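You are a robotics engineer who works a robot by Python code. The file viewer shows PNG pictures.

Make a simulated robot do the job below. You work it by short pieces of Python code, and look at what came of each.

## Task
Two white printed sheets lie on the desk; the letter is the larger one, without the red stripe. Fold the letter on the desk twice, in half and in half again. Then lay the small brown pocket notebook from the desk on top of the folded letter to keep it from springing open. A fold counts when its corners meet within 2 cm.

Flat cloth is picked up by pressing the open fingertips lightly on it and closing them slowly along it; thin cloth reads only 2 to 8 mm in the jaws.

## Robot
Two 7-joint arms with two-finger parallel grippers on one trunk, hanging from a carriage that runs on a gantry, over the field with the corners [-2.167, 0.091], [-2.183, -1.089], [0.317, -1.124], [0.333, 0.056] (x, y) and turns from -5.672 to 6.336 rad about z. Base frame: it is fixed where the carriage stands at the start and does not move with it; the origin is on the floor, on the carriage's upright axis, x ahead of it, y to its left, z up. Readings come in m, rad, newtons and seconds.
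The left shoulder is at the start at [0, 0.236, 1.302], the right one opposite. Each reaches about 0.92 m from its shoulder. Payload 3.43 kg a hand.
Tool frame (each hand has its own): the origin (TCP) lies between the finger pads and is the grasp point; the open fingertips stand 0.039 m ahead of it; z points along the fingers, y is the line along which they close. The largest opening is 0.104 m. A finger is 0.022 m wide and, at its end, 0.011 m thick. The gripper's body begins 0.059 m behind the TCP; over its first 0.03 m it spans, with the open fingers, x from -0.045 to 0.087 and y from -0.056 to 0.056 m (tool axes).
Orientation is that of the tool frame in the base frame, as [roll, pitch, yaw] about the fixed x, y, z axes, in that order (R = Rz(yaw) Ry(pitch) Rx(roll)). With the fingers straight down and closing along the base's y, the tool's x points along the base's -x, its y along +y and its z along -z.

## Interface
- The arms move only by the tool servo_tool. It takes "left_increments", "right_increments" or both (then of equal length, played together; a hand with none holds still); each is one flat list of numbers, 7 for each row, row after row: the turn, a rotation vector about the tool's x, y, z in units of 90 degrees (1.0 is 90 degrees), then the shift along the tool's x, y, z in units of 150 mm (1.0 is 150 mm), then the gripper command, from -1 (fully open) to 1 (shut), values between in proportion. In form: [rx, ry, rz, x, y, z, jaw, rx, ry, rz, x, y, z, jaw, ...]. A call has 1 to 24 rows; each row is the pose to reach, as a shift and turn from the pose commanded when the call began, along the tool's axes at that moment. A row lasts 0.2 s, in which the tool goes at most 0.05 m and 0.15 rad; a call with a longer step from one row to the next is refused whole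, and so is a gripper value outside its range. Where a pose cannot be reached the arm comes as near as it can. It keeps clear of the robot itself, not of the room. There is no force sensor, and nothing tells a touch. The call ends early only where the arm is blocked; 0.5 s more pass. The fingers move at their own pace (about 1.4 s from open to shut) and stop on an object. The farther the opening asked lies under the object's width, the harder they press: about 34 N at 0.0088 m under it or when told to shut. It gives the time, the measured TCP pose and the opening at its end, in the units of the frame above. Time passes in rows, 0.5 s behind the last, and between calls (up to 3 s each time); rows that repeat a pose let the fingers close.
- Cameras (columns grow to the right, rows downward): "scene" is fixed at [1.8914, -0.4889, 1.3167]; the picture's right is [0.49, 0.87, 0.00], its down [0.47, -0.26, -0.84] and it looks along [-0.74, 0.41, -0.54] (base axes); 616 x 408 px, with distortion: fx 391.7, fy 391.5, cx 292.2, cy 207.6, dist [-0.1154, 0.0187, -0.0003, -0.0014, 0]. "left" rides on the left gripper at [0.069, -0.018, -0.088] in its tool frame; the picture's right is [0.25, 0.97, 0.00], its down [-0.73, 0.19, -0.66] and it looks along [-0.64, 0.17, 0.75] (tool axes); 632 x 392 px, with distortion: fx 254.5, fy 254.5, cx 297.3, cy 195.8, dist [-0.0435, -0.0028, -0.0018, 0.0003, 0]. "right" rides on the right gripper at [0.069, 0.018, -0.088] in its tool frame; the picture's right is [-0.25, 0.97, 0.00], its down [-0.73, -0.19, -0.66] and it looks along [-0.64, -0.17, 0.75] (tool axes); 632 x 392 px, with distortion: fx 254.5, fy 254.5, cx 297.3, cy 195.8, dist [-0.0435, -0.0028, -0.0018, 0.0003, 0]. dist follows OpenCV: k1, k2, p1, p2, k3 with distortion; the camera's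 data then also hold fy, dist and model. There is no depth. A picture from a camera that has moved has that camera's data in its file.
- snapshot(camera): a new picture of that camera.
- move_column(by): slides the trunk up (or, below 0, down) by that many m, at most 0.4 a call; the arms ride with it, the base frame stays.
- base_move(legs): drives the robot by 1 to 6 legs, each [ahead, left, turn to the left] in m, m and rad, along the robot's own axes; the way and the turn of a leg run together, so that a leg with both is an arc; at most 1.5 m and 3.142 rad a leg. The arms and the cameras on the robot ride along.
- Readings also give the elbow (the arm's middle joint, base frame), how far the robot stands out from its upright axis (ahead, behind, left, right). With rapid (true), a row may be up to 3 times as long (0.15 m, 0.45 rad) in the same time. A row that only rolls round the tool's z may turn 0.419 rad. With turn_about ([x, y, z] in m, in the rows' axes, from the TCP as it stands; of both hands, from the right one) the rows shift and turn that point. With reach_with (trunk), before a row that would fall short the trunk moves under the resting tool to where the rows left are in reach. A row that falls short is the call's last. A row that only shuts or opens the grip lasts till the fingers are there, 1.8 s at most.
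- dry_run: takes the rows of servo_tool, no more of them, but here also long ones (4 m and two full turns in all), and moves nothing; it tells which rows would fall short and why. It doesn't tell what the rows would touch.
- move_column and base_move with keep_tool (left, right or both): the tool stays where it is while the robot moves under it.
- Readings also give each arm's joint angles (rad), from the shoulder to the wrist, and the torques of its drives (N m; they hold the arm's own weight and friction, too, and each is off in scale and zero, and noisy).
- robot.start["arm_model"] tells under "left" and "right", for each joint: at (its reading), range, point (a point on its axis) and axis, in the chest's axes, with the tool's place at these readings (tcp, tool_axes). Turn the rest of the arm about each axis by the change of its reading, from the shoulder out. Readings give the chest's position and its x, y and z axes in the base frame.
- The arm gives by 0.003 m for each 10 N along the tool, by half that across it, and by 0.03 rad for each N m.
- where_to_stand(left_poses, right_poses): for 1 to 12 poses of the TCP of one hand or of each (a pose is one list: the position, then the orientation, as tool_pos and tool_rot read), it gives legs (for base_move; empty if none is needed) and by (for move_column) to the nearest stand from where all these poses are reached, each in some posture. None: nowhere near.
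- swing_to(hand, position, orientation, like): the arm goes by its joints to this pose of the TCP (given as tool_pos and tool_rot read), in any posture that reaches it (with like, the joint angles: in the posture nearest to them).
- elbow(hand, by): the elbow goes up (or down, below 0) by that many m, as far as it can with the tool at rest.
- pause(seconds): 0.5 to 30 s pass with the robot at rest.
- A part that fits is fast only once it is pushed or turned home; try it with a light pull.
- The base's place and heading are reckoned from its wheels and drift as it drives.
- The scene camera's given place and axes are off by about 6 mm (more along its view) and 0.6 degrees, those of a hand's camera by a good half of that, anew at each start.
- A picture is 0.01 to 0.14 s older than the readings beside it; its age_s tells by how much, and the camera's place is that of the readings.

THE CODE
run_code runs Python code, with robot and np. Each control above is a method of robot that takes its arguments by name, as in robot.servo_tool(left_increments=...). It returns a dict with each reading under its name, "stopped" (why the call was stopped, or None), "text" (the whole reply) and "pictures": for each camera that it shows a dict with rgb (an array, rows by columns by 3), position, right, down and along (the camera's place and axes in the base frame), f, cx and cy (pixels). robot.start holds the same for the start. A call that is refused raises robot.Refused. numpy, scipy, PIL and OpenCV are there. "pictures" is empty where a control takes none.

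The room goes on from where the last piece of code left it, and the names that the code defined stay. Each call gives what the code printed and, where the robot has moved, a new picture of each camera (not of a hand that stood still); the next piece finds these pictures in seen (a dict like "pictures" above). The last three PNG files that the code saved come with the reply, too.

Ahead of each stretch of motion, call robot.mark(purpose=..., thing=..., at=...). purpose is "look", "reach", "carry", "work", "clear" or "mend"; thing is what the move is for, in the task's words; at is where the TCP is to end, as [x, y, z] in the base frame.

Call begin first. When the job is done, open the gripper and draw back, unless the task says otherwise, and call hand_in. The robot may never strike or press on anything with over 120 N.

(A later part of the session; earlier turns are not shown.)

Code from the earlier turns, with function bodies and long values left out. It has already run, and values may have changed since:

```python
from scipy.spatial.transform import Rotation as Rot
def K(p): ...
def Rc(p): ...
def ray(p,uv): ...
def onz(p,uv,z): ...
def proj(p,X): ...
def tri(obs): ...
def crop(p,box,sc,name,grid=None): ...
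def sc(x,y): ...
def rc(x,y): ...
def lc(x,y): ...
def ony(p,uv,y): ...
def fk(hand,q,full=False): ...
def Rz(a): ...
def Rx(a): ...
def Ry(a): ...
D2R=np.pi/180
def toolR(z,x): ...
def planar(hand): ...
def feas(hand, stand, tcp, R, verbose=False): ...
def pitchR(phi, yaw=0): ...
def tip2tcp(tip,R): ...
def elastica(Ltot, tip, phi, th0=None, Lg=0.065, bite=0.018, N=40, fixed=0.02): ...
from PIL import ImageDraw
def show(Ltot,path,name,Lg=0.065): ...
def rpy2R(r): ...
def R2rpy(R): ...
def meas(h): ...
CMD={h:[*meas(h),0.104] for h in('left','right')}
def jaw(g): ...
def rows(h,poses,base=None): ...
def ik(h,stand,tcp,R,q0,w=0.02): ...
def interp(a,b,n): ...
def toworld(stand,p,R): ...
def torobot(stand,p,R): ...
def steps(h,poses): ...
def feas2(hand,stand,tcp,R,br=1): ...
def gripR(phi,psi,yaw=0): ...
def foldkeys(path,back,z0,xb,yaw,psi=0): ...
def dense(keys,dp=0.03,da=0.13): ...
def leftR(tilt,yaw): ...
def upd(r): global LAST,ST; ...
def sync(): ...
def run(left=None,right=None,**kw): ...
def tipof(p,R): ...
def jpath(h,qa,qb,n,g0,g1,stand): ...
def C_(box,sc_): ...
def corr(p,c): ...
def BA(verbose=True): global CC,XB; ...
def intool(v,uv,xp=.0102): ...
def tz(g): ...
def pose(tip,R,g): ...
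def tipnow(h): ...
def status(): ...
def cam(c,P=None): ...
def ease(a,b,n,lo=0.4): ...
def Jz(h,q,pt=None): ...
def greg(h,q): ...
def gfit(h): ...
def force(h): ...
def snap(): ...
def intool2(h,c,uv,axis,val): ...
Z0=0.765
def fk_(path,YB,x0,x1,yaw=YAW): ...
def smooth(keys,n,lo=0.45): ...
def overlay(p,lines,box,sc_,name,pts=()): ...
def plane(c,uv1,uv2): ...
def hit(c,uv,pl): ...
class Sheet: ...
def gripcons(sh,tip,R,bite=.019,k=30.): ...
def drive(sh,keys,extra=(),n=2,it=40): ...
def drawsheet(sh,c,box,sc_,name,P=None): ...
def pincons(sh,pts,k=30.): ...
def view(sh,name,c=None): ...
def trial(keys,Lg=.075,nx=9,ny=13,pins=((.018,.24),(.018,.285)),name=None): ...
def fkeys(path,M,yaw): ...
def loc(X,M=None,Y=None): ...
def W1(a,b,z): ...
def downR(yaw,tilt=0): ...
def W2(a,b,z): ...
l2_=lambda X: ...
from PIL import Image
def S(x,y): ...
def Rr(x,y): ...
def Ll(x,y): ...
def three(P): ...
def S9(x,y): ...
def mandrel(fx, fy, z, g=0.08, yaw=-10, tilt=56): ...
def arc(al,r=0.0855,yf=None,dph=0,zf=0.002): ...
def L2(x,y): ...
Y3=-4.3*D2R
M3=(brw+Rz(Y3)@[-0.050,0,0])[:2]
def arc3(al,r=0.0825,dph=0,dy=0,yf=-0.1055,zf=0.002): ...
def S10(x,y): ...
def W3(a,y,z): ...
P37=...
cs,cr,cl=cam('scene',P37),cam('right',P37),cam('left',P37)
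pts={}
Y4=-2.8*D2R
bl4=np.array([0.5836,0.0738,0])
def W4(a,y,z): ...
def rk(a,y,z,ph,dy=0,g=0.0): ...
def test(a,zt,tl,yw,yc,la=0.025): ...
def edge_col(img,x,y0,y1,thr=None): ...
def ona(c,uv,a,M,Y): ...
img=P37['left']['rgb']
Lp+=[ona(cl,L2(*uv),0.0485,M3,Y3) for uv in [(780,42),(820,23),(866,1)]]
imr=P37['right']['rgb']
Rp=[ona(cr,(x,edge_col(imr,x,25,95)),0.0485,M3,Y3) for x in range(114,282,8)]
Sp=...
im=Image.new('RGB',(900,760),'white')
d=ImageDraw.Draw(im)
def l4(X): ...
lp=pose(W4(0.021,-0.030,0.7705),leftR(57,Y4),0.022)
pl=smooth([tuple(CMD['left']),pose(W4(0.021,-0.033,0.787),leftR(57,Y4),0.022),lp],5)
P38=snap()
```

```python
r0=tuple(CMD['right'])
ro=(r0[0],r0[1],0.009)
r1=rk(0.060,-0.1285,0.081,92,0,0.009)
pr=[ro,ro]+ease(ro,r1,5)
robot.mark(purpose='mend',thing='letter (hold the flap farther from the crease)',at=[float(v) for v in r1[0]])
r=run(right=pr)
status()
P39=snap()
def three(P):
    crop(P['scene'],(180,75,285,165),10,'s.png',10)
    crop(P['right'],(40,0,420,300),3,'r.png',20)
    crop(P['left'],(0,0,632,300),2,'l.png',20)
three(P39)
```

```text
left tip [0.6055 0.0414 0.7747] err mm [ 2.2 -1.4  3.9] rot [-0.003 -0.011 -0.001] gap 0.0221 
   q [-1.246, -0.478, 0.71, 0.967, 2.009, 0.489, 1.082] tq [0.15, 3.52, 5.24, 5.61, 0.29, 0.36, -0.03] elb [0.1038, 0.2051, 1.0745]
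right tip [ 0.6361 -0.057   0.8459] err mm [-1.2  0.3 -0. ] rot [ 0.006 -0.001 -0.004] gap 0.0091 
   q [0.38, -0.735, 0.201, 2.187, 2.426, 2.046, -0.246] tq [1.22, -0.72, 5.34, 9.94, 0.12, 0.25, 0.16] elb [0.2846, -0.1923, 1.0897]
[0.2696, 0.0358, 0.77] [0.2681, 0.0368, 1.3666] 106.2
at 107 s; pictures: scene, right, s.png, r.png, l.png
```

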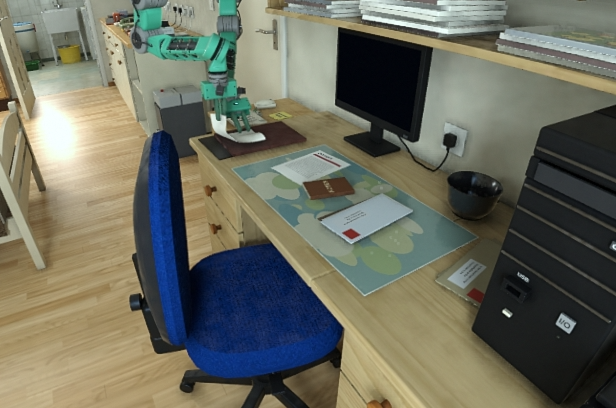

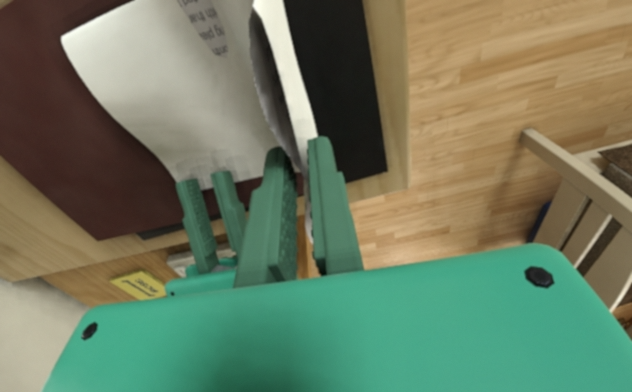

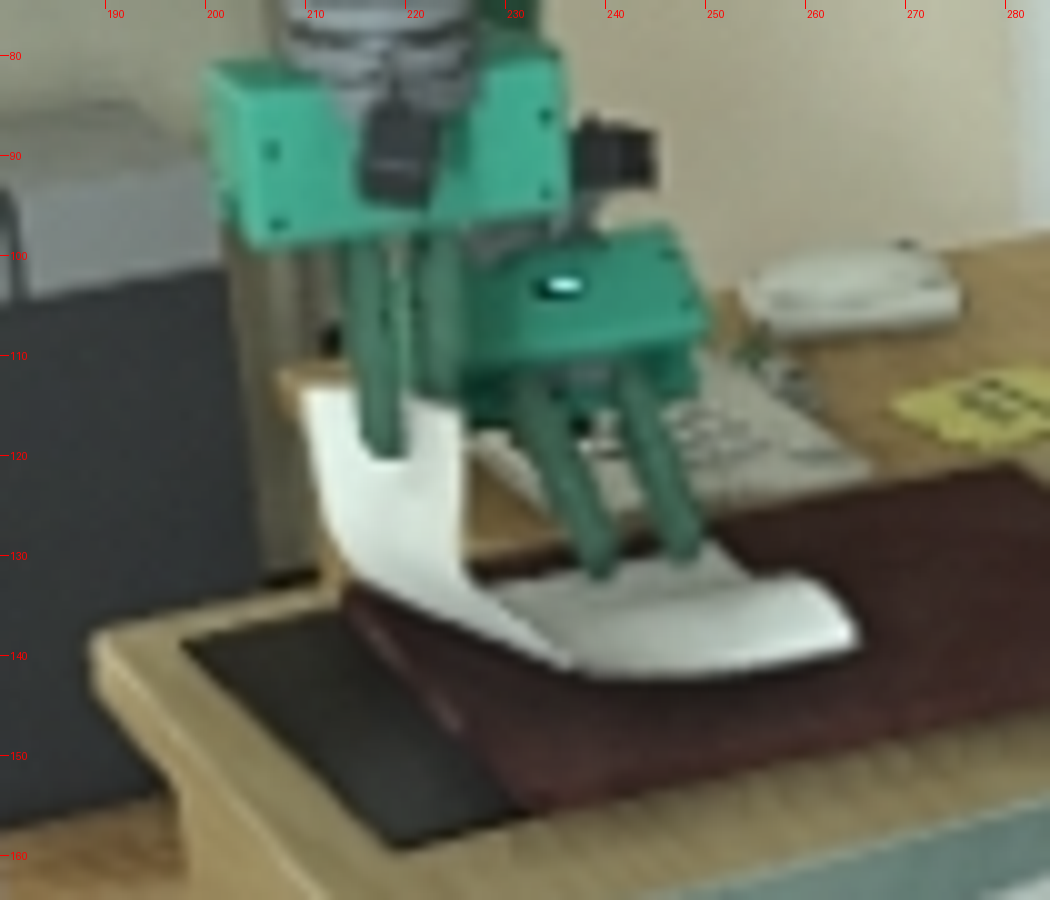

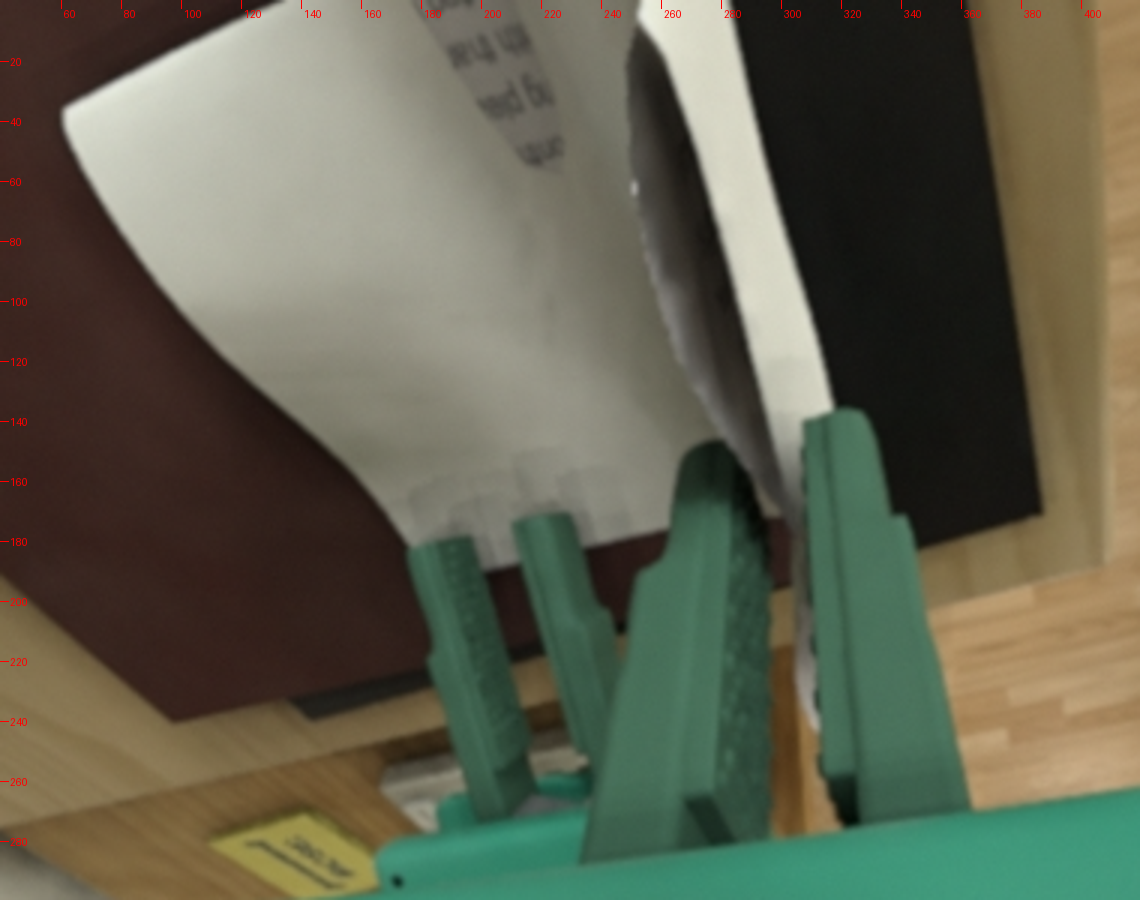

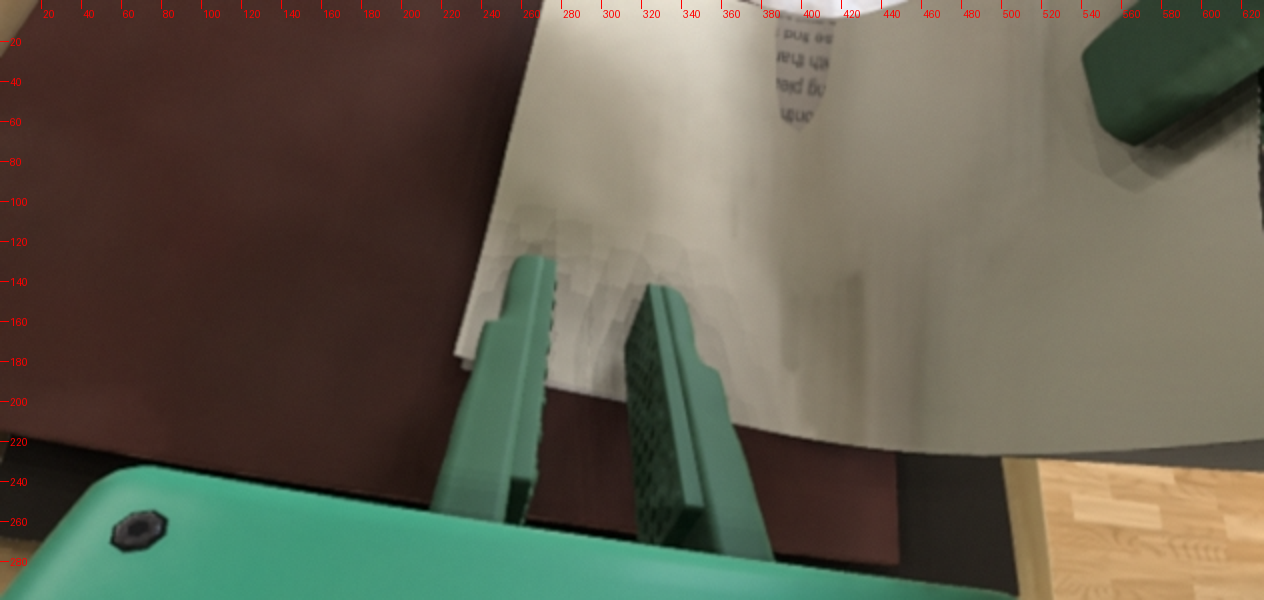

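```python
cs,cr,cl=cam('scene',P39),cam('right',P39),cam('left',P39)
pr_,Rr_=meas('right')[:2];tr=tipnow('right')
def inj(X): return np.round(Rr_.T@(np.array(X)-tr)*1e3,1)
for n,o in dict(end=[(cs,S10(460,405)),(cr,Rr(641,22))],openc=[(cs,S10(301,389)),(cr,Rr(818,730))],br=[(cs,S10(861,645)),(cr,Rr(62,112))]).items():
    X,e=tri(o);print(n,l4(X),inj(X),e)
print('tip',l4(tr))
def onjaw(c,uv,off=0.0):
    o,d=ray(c,uv);t=((tr+off*Rr_[:,1]-o)@Rr_[:,1])/(d@Rr_[:,1]);return inj(o+t*d)
for uv in [(301,389),(360,392),(405,397),(460,405)]: print(uv,onjaw(cs,S10(*uv),0.0),onjaw(cs,S10(*uv),0.004))
crop(P39['scene'],(204,105,234,135),30,'s.png',5)
crop(P39['right'],(230,0,360,260),4,'r.png',10)
```

```text
end [ 126.3 -131.5  115.7] [ 67.5   4.1 -34.5] [0.0011, 0.0011]
openc [ -22.3 -130.4   74.6] [-81.1   2.5   6.3] [0.0136, 0.0136]
br [144.4   0.4  11.5] [  85.  -130.7   65.8] [0.0003, 0.0003]
tip [  58.8 -128.1   80.9]
(301, 389) [-142.9   -0.    23.6] [-127.8    4.    18.5]
(360, 392) [-61.8  -0.    0.3] [-47.5   4.   -4.5]
(405, 397) [ -5.5  -0.  -14.8] [  8.2   4.  -19.5]
(460, 405) [ 57.8   0.  -31.2] [ 70.7   4.  -35.7]
at 107 s; pictures: s.png, r.png
```

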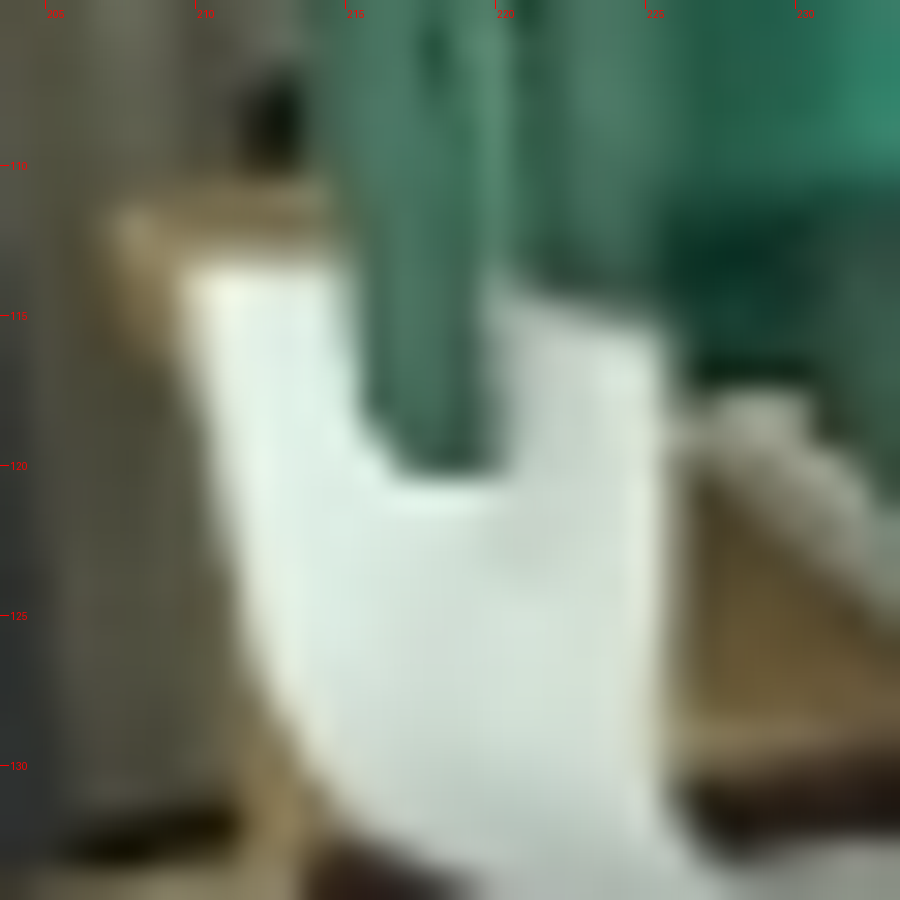

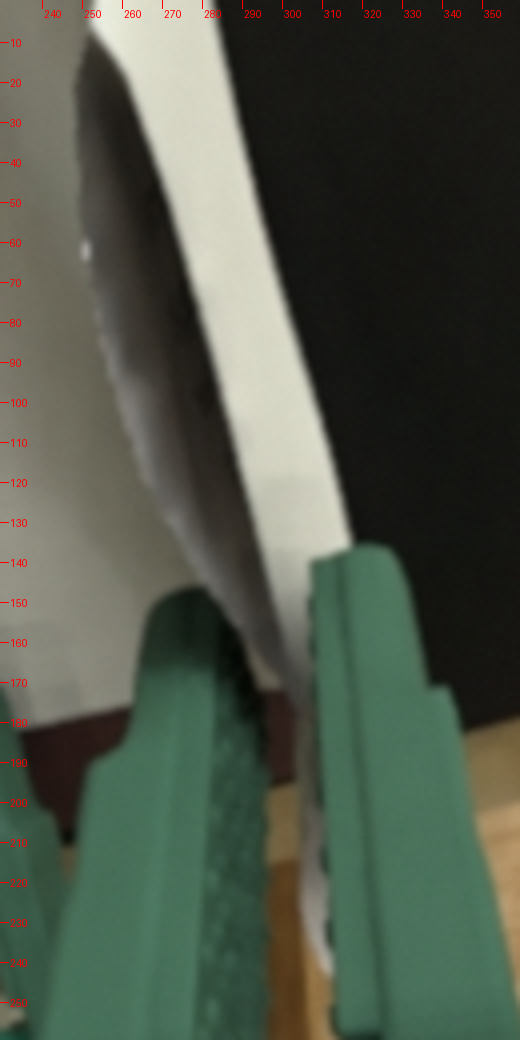

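```python
r0=tuple(CMD['right'])
Rn=Rz(Y4)@Ry(-14*D2R)@Rz(-Y4)@r0[1]
ctr=W4(0.0590,-0.1295,Z0+0.0875)
k1=pose(ctr+0.011*Rn[:,2],Rn,0.009)
k2=(k1[0],Rn,0.0)
pr=interp(r0,k1,3)+[k2]
t=robot.dry_run(right_increments=rows('right',pr))['text'][:300];print(t)
if t.startswith('every'):
    robot.mark(purpose='mend',thing='letter (hold the flap at the middle of its edge)',at=[float(v) for v in k1[0]])
    r=run(right=pr)
    status()
    P40=snap();three(P40)
```

```text
every row is in reach
left tip [0.6057 0.0413 0.7747] err mm [ 2.4 -1.4  3.9] rot [-0.003 -0.011 -0.003] gap 0.0221 
   q [-1.246, -0.478, 0.71, 0.967, 2.009, 0.489, 1.082] tq [-0.27, 3.55, 5.41, 5.94, 0.28, 0.26, -0.03] elb [0.1038, 0.2051, 1.0745]
right tip [ 0.6385 -0.057   0.8456] err mm [-0.   1.8  2.5] rot [ 0.008 -0.    -0.003] gap 0.0017 
   q [0.253, -0.855, 0.106, 2.299, 2.498, 1.627, 0.108] tq [0.82, -4.31, 3.6, 9.7, 0.17, 0.11, 0.19] elb [0.2566, -0.2351, 1.1171]
[0.2696, 0.0358, 0.77] [0.2682, 0.0368, 1.3666] 108.8
at 109 s; pictures: scene, right, s.png, r.png, l.png
```

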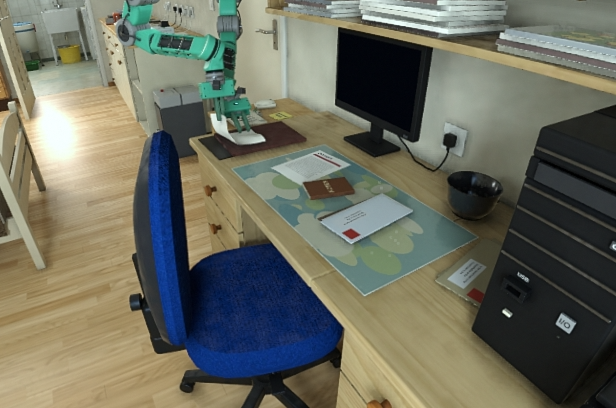

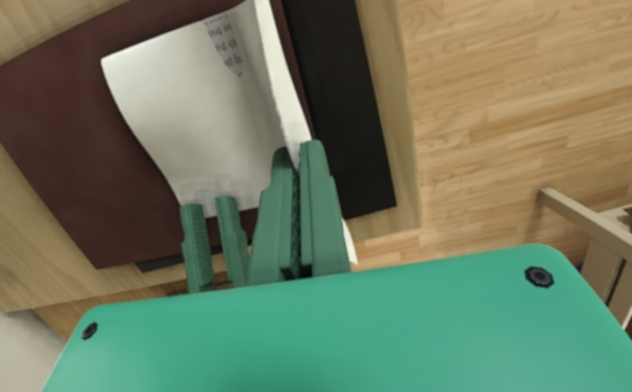

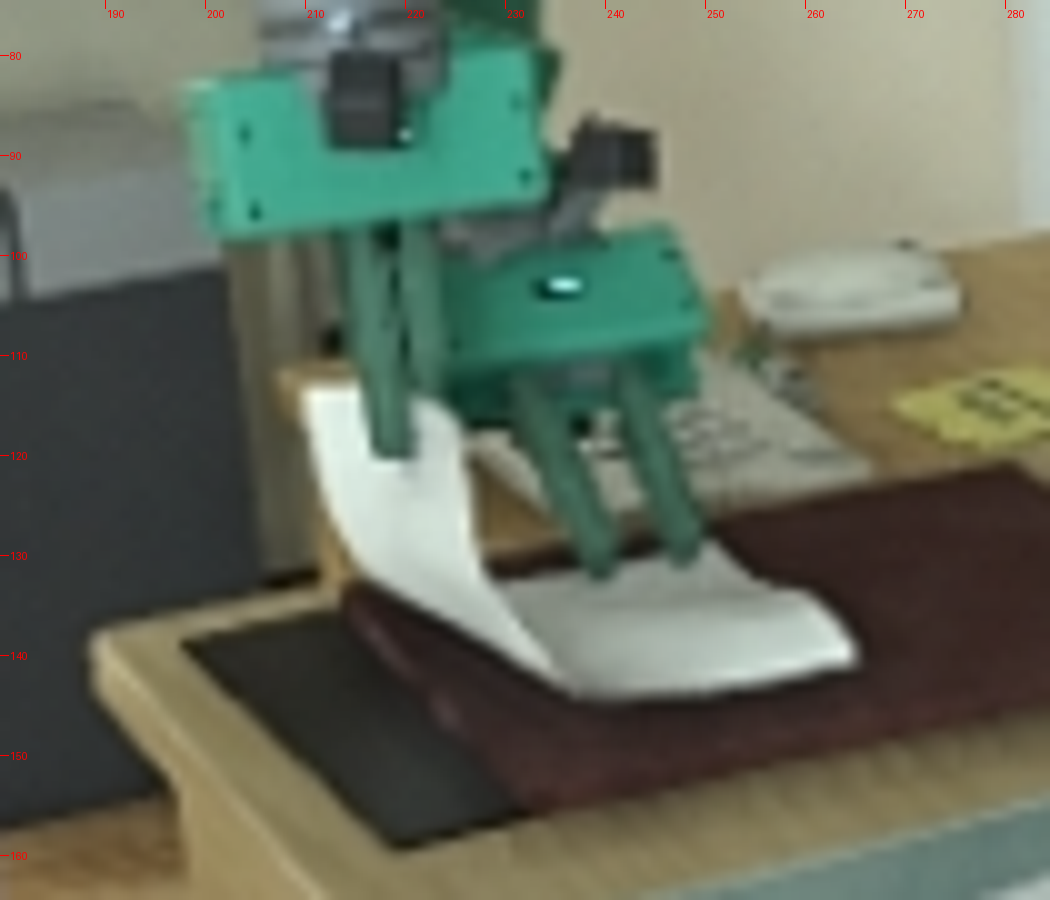

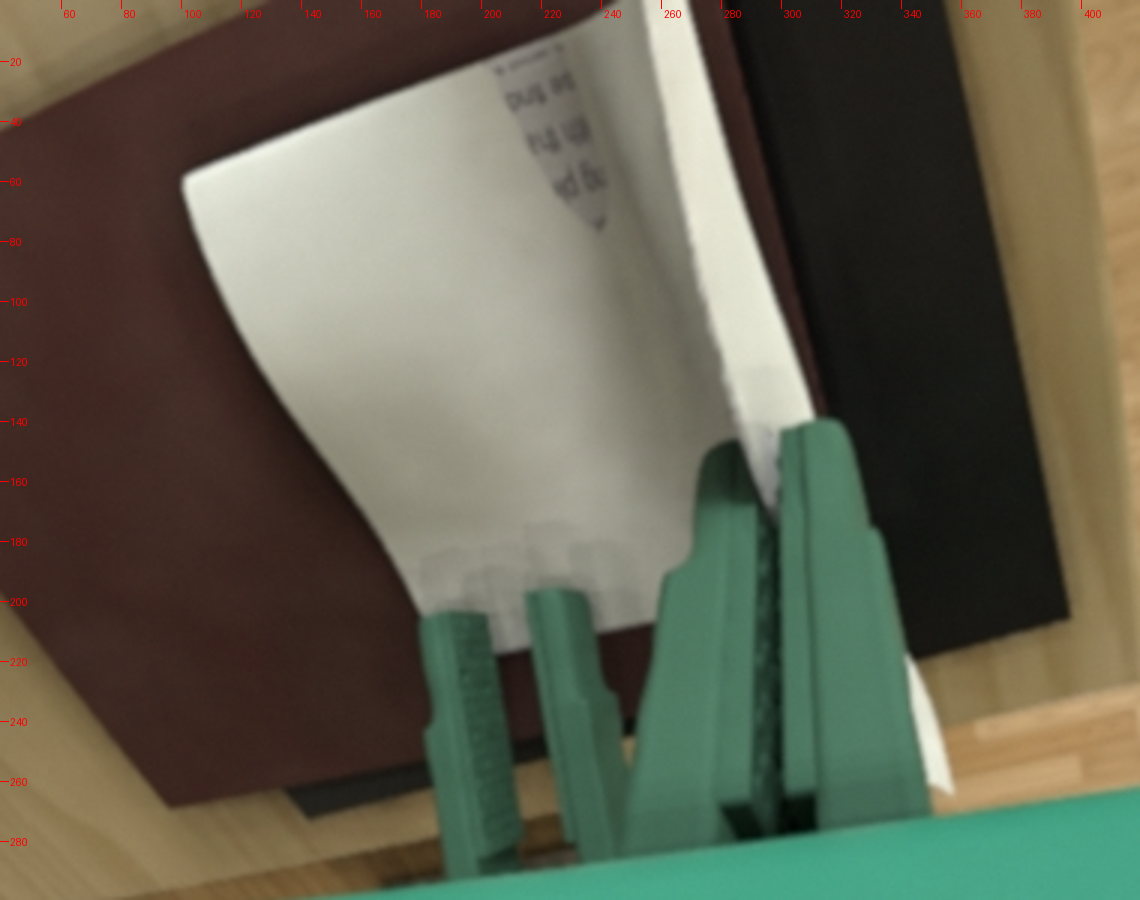

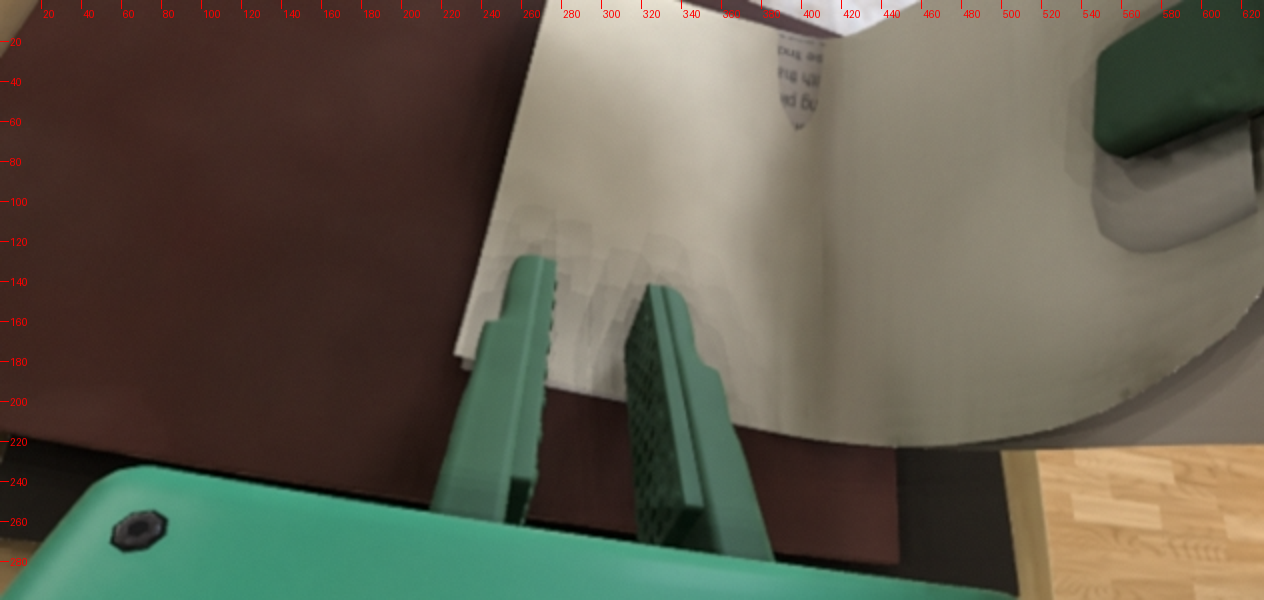

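```python
cs,cr,cl=cam('scene',P40),cam('right',P40),cam('left',P40)
pr_,Rr_=meas('right')[:2];tr=tipnow('right')
X,e=tri([(cs,S10(303,388)),(cr,Rr(954,795))]);print('openc',l4(X),inj(X),e)
for uv in [(1249,118),(1252,160),(1256,200)]: print('edge L',onjaw(cl,L2(*uv),-0.001))
for uv in [(645,0),(662,150),(700,300),(745,440),(772,512)]: print('edge R',onjaw(cr,Rr(*uv),0.0))
for uv in [(415,395),(462,425)]: print('edge S',uv,onjaw(cs,S10(*uv),0.0),onjaw(cs,S10(*uv),0.004))
# crease end: on the scene ray and on the right camera's line of the edge
o,d=ray(cs,S10(463,428));
for t in np.linspace(1.2,1.45,251):
    X=o+t*d;j=inj(X)
    if 55<j[0]<90 and abs(t*1000%5)<.5: print(j,proj(cr,X)[0].round(1))
X,e=tri([(cs,S10(861,662)),(cr,Rr(181,180))]);print('br',l4(X),e)
print('kink',l4(tri([(cs,S10(572,697)),(cl,L2(843,37))])[0]))
```

```text
openc [ -11.  -146.6   82.9] [-69.5  19.5 -19.1] [0.0002, 0.0002]
edge L [-14.7  -1.  -18.5]
edge L [-22.7  -1.  -18.8]
edge L [-30.1  -1.  -19.4]
edge R [68.3  0.  16.6]
edge R [54.   0.  -5.9]
edge R [ 37.8  -0.  -12.7]
edge R [ 17.3  -0.  -13.1]
edge R [  2.2   0.  -10.2]
edge S (415, 395) [  8.6  -0.  -17.9] [ 23.3   4.  -19.2]
edge S (462, 425) [ 61.6   0.  -10.8] [ 75.7   4.  -12.1]
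[ 86.8   6.9 -12.2] [241.2 -81.4]
[ 82.    5.6 -11.7] [243.1 -57.5]
[ 72.5   2.9 -10.8] [246.8 -14.2]
[ 67.7   1.5 -10.3] [248.5   5.3]
[62.9  0.2 -9.9] [250.2  23.3]
br [147.7  -0.7   7.2] [0.0004, 0.0004]
kink [ 147.4 -107.6   15.4]
at 109 s; pictures: none, as the robot has not moved
```

```python
def rk(a,y,z,ph,sk=2.5,g=0.0): return pose(W4(a,y,Z0+z),pitchR(ph,Y4)@Ry(sk*D2R),g)
def arc4(al,r,dph=0,a=0.073,sk=2.5,yf=-0.105): return rk(a,yf-r*np.cos(al*D2R),0.002+r*np.sin(al*D2R),al+dph,sk)
print(np.degrees(Rot.from_matrix(pitchR(92,Y4).T@CMD['right'][1]).as_rotvec()))
ks=[tuple(CMD['right']),arc4(94,0.089,6,0.069,6),arc4(124,0.090,1)]
pr=smooth(ks,8)
full=pr+smooth([ks[-1],arc4(145,0.089,-6),rk(0.073,-0.018,0.009,141)],7)
t=robot.dry_run(right_increments=rows('right',full))['text'][:300];print(t,steps('right',pr))
if t.startswith('every'):
    robot.mark(purpose='work',thing='letter (second fold)',at=[float(v) for v in pr[-1][0]])
    r=run(right=pr)
    status()
    P41=snap();three(P41)
```

```text
[ 0.     13.9915  0.4886]
every row is in reach (np.float64(0.0161), 0.0974)
left tip [0.6058 0.0413 0.7747] err mm [ 2.5 -1.4  3.9] rot [-0.003 -0.011 -0.003] gap 0.0221 
   q [-1.246, -0.478, 0.71, 0.967, 2.009, 0.487, 1.08] tq [0.22, 2.99, 5.43, 6.36, 0.3, 0.32, -0.06] elb [0.1038, 0.2051, 1.0745]
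right tip [0.6548 0.0167 0.8429] err mm [0.9 1.1 1.6] rot [0.007 0.001 0.005] gap 0.0017 
   q [-0.148, -0.429, 0.48, 1.55, 1.44, 2.847, -0.443] tq [1.34, 5.49, 8.41, 9.16, 0.09, 0.41, 0.21] elb [0.4171, -0.15, 1.0601]
[0.2696, 0.0358, 0.77] [0.2683, 0.0369, 1.3666] 110.8
at 111 s; pictures: scene, right, s.png, r.png, l.png
```

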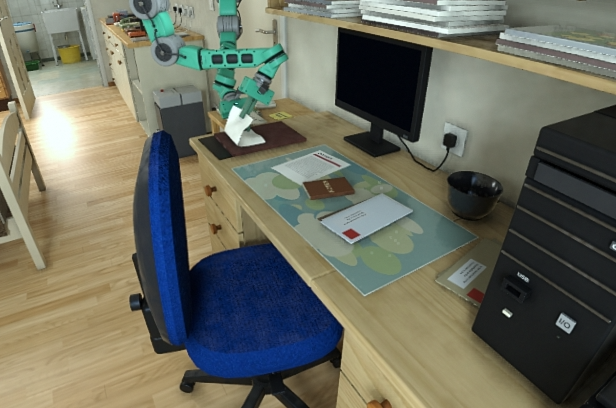

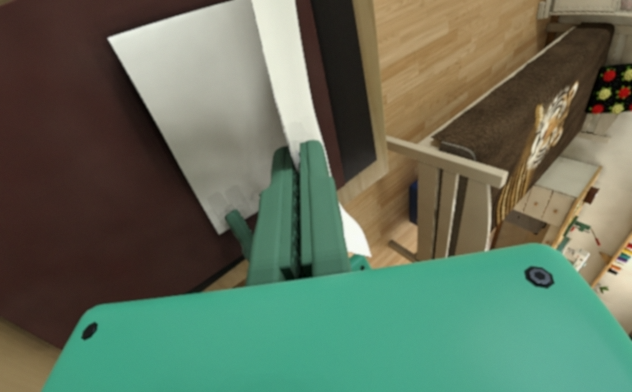

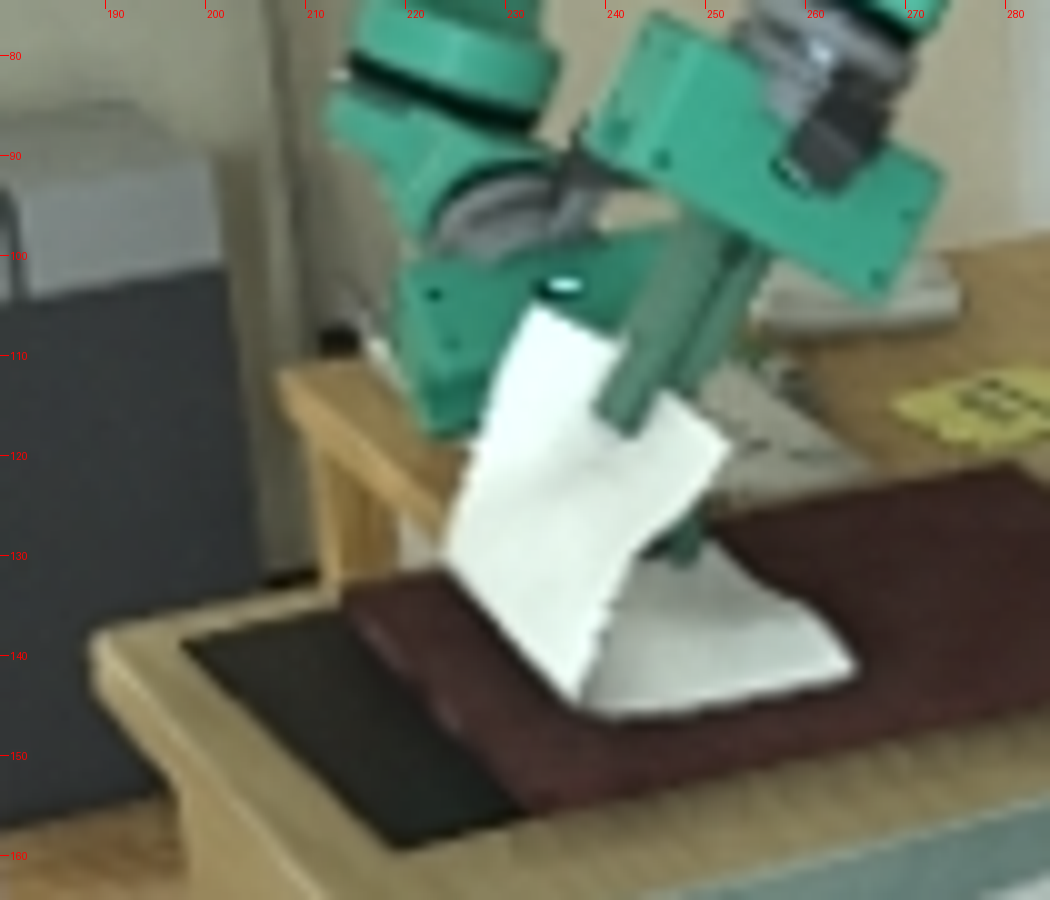

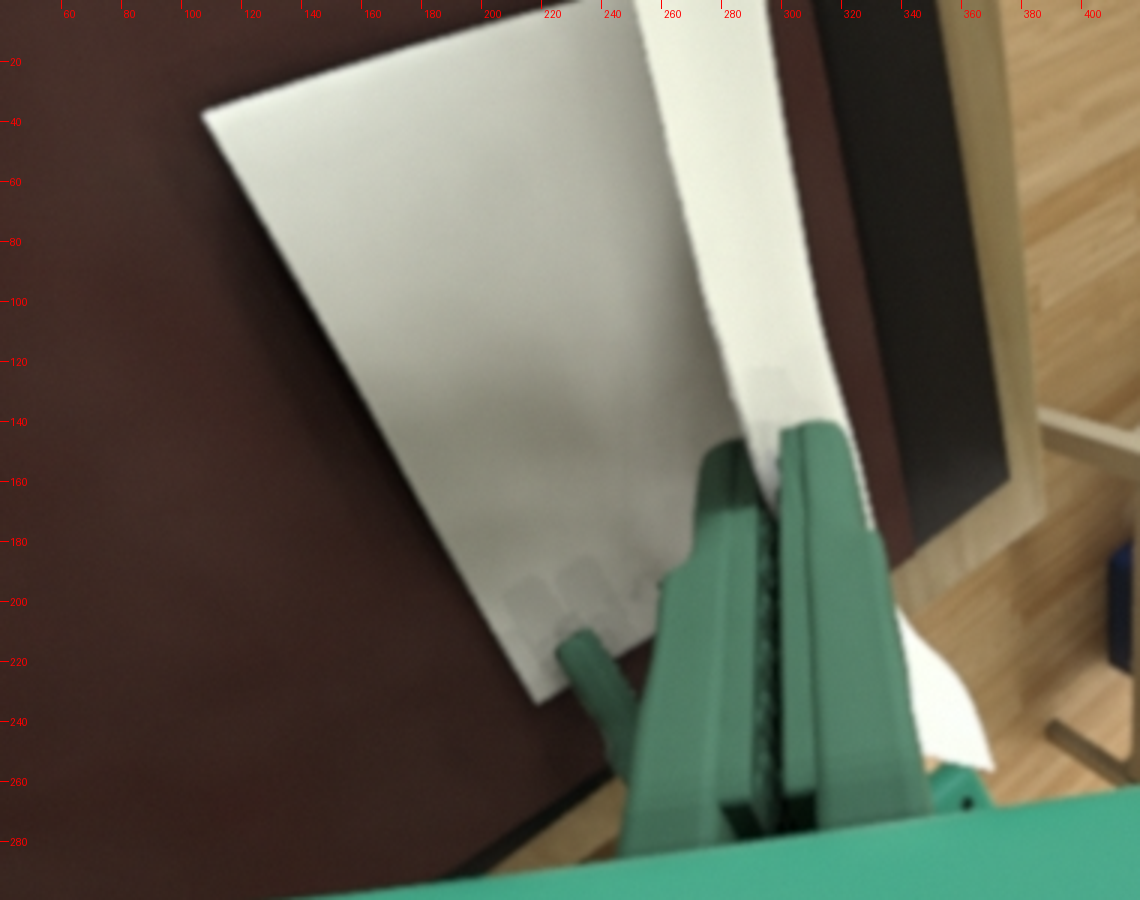

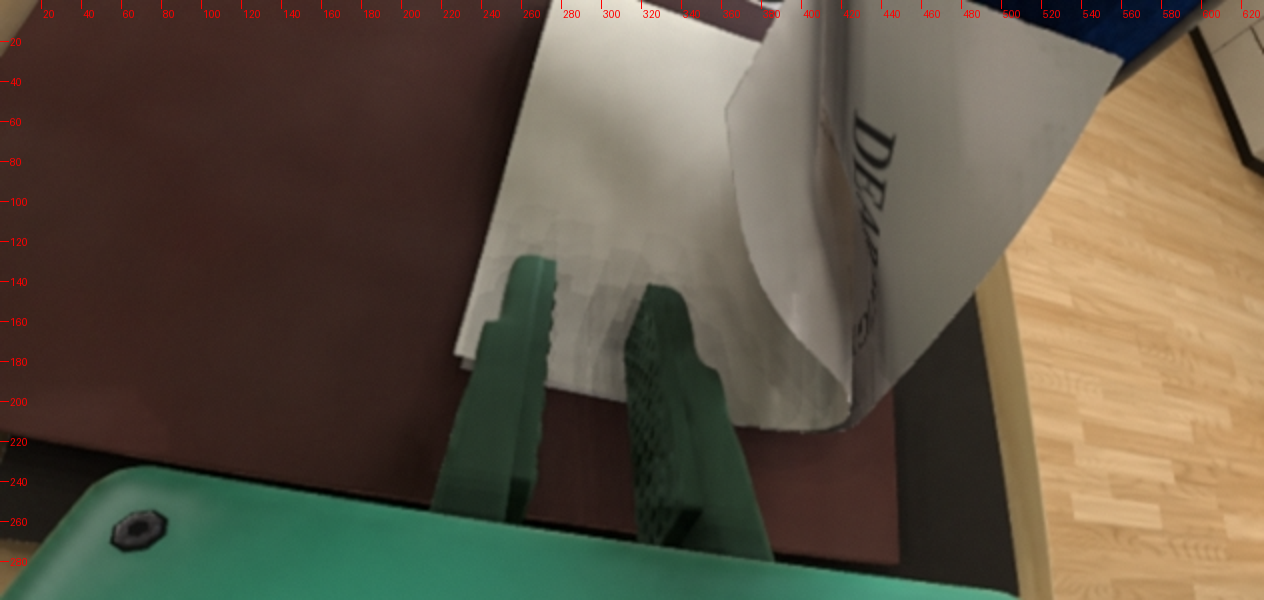

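```python
cs,cr,cl=cam('scene',P41),cam('right',P41),cam('left',P41)
pr_,Rr_=meas('right')[:2];tr=tipnow('right')
def ona4(c,uv,a):
    o,d=ray(c,uv);n=Rz(Y4)@[1,0,0];p0=bl4+n*a;return l4(o+d*((p0-o)@n)/(d@n))
for uv in [(858,672),(720,708),(620,718),(578,705),(600,640),(632,560),(680,515),(733,443)]: print('crease',uv,ona4(cs,S10(*uv),0.147))
for uv in [(445,555),(470,470),(533,302)]: print('open S',ona4(cs,S10(*uv),0.001))
for uv in [(760,430),(820,432),(855,425),(900,380),(1000,260),(1125,60)]: print('open L',ona4(cl,L2(*uv),0.0))
X,e=tri([(cs,S10(533,302)),(cl,L2(1125,60)),(cr,Rr(995,771))]);print('outer corner',l4(X),inj(X),e)
X,e=tri([(cs,S10(858,670)),(cr,Rr(201,114))]);print('br',l4(X),e)
print('bl',l4(onz(cr,Rr(537,706),0.766)),l4(onz(cl,L2(460,366),0.765)),l4(onz(cl,L2(453,355),0.767)),'tip',l4(tr))
crop(P41['left'],(330,0,570,230),5,'l.png',10)
```

```text
crease (858, 672) [147.   -2.    3.1]
crease (720, 708) [147.  -54.1   0.1]
crease (620, 718) [147.  -90.6   3.9]
crease (578, 705) [ 147.  -105.2   11.7]
crease (600, 640) [147.  -95.5  33.5]
crease (632, 560) [147.  -82.1  59.7]
crease (680, 515) [147.  -64.1  72.3]
crease (733, 443) [147.  -43.7  94.1]
open S [   1.  -103.4   15.1]
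open S [  1.  -90.9  45.8]
open S [  1.  -61.7 104.4]
open L [ -0.  -86.8   3.1]
open L [ -0.  -99.7  11.9]
open L [   0.  -101.7   23.1]
open L [ -0.  -87.5  53.2]
open L [  0.  -68.3  89.6]
open L [  0.  -53.8 112.3]
outer corner [ 11.7 -65.8 107.8] [-61.4  26.7 -20.5] [0.0006, 0.0008, 0.0009]
br [149.   -4.7   5. ] [0.0018, 0.0018]
bl [ 2.4 -0.8  1. ] [ 2.4 -2.9  0. ] [ 4.3 -0.8  2. ] tip [ 73.9 -53.6  77.9]
at 111 s; pictures: l.png
```

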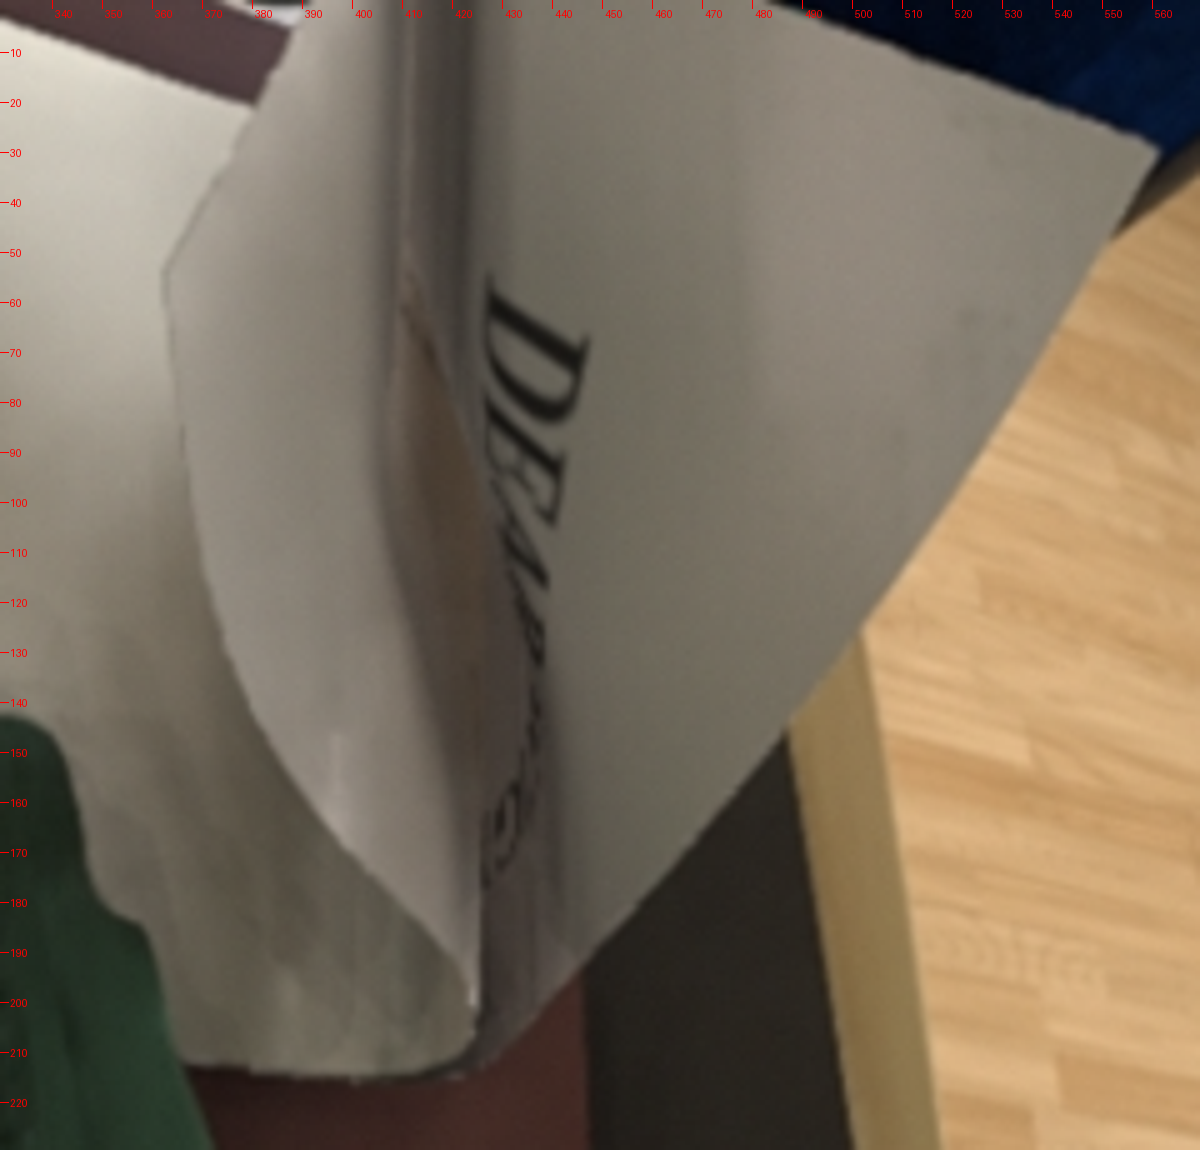

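```python
J=tr-0.018*Rr_[:,2]-0.011*Rr_[:,0];print('jaw edge',l4(J))
for uv in [(362,55),(368,110),(380,143),(398,170),(420,192),(424,203),(380,20),(388,2),(410,55),(428,100)]:
    o,d=ray(cl,uv);s=[]
    for t in (0.04,0.055,0.07,0.085,0.10,0.115,0.13):
        X=o+t*d;s.append((tuple(l4(X).round().astype(int).tolist()),int(np.linalg.norm(X-J)*1e3)))
    print(uv,s)
im=P41['right']['rgb'][150:290,220:400];Image.fromarray(im).resize((180*6,140*6),Image.BICUBIC).save('r.png')
crop(P41['scene'],(218,100,268,150),20,'s.png',5)
```

```text
jaw edge [ 62.  -43.7  92.3]
(362, 55) [((-9, -26, 104), 73), ((2, -30, 95), 61), ((13, -34, 86), 50), ((24, -38, 76), 41), ((35, -42, 67), 37), ((46, -46, 57), 38), ((57, -50, 48), 45)]
(368, 110) [((-14, -29, 101), 77), ((-5, -34, 90), 67), ((4, -40, 79), 59), ((13, -45, 68), 54), ((22, -50, 57), 53), ((31, -55, 46), 56), ((40, -60, 36), 63)]
(380, 143) [((-18, -32, 99), 81), ((-11, -38, 88), 72), ((-3, -45, 76), 67), ((4, -51, 65), 64), ((12, -57, 54), 64), ((19, -64, 42), 68), ((27, -70, 31), 75)]
(398, 170) [((-22, -35, 99), 84), ((-16, -43, 88), 77), ((-9, -50, 76), 73), ((-3, -58, 65), 72), ((3, -65, 53), 74), ((9, -73, 42), 78), ((15, -80, 30), 85)]
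(420, 192) [((-25, -38, 100), 87), ((-20, -47, 88), 81), ((-15, -56, 77), 78), ((-10, -64, 66), 78), ((-4, -73, 55), 81), ((0, -82, 44), 87), ((6, -90, 33), 94)]
(424, 203) [((-26, -39, 100), 88), ((-22, -48, 88), 83), ((-17, -57, 77), 81), ((-13, -66, 66), 82), ((-8, -75, 55), 85), ((-4, -84, 44), 91), ((1, -93, 32), 98)]
(380, 20) [((-6, -27, 108), 72), ((6, -31, 100), 58), ((18, -35, 92), 45), ((30, -39, 84), 33), ((41, -44, 76), 26), ((53, -48, 68), 26), ((65, -52, 60), 33)]
(388, 2) [((-5, -27, 110), 71), ((7, -31, 102), 57), ((19, -35, 95), 43), ((32, -40, 87), 30), ((44, -44, 80), 21), ((56, -48, 73), 21), ((69, -53, 65), 29)]
(410, 55) [((-9, -32, 107), 73), ((2, -38, 99), 61), ((12, -44, 90), 49), ((23, -50, 82), 40), ((34, -56, 73), 36), ((45, -62, 65), 37), ((56, -68, 56), 43)]
(428, 100) [((-14, -36, 105), 77), ((-4, -43, 96), 66), ((5, -51, 87), 58), ((14, -58, 78), 52), ((23, -66, 69), 50), ((32, -74, 60), 53), ((41, -81, 50), 60)]
at 111 s; pictures: r.png, s.png
```

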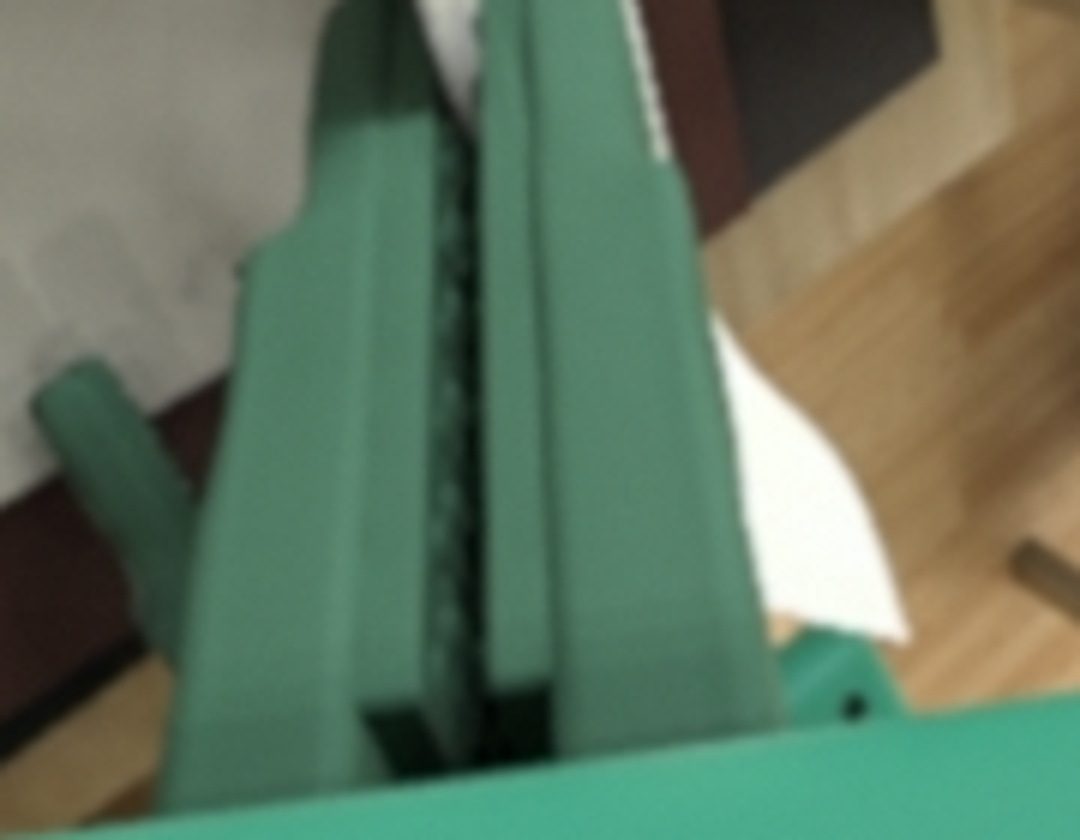

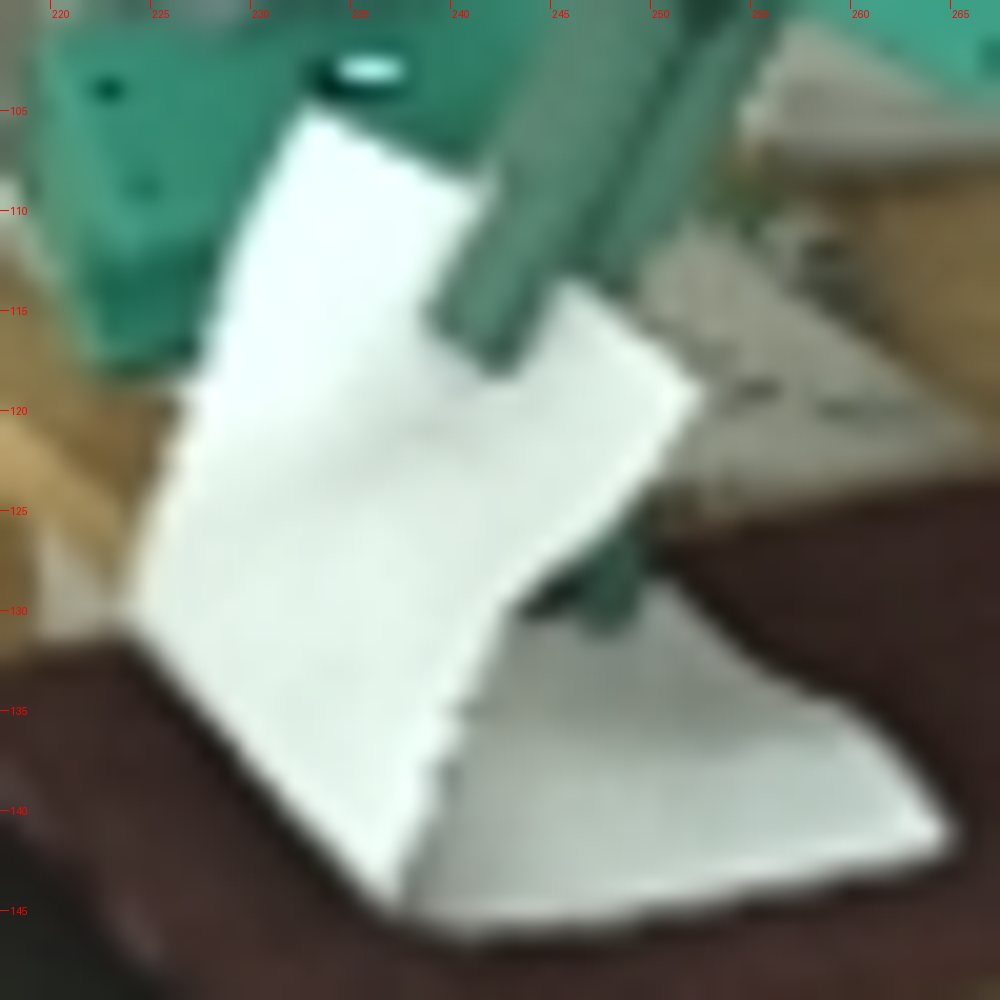

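```python
def rk(a,y,z,ph,sk=2.5,g=0.0,dy=-0.7): return pose(W4(a,y,Z0+z),pitchR(ph,Y4+dy*D2R)@Ry(sk*D2R),g)
ks=[tuple(CMD['right']),rk(0.0745,-0.036,0.053,138),rk(0.075,-0.026,0.028,140),rk(0.075,-0.0235,0.0085,140)]
pr=smooth(ks,8)
t=robot.dry_run(right_increments=rows('right',pr))['text'][:300];print(t,steps('right',pr))
if t.startswith('every'):
    robot.mark(purpose='work',thing='letter (second fold)',at=[float(v) for v in pr[-1][0]])
    r=run(right=pr)
    status();print(force('right'),force('left'))
    P42=snap();three(P42)
    crop(P42['scene'],(205,90,295,165),12,'s.png',10)
```

```text
every row is in reach (np.float64(0.0159), 0.0659)
left tip [0.6052 0.0417 0.7759] err mm [ 1.9 -1.   5.1] rot [-0.004 -0.011 -0.003] gap 0.0221 
   q [-1.244, -0.478, 0.71, 0.967, 2.009, 0.487, 1.082] tq [-1.26, 3.23, 5.6, 6.32, 0.39, 0.02, -0.15] elb [0.1038, 0.2051, 1.0745]
right tip [0.6574 0.0473 0.7755] err mm [0.2 1.  2.2] rot [-0.003  0.008 -0.   ] gap 0.0022 
   q [-0.239, -0.175, 0.667, 0.747, 1.573, 2.658, -0.091] tq [0.58, 9.52, 9.33, 6.73, 0.57, 0.23, 0.53] elb [0.4775, -0.0646, 1.0799]
[0.2696, 0.0357, 0.77] [0.2683, 0.0365, 1.3665] 112.8
('Fz 7.6', 'res', array([ 0.58, -0.62, -1.24, -1.15,  0.94,  0.03,  0.37]), 'Jz', array([-0.  ,  0.27,  0.29,  0.18, -0.09, -0.02,  0.  ])) ('Fz 8.8', 'res', array([-1.26, -4.35, -4.05, -6.29,  0.8 ,  0.65, -0.05]), 'Jz', array([-0.  ,  0.52,  0.6 ,  0.52, -0.08, -0.08, -0.  ]))
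at 113 s; pictures: scene, right, r.png, l.png, s.png
```

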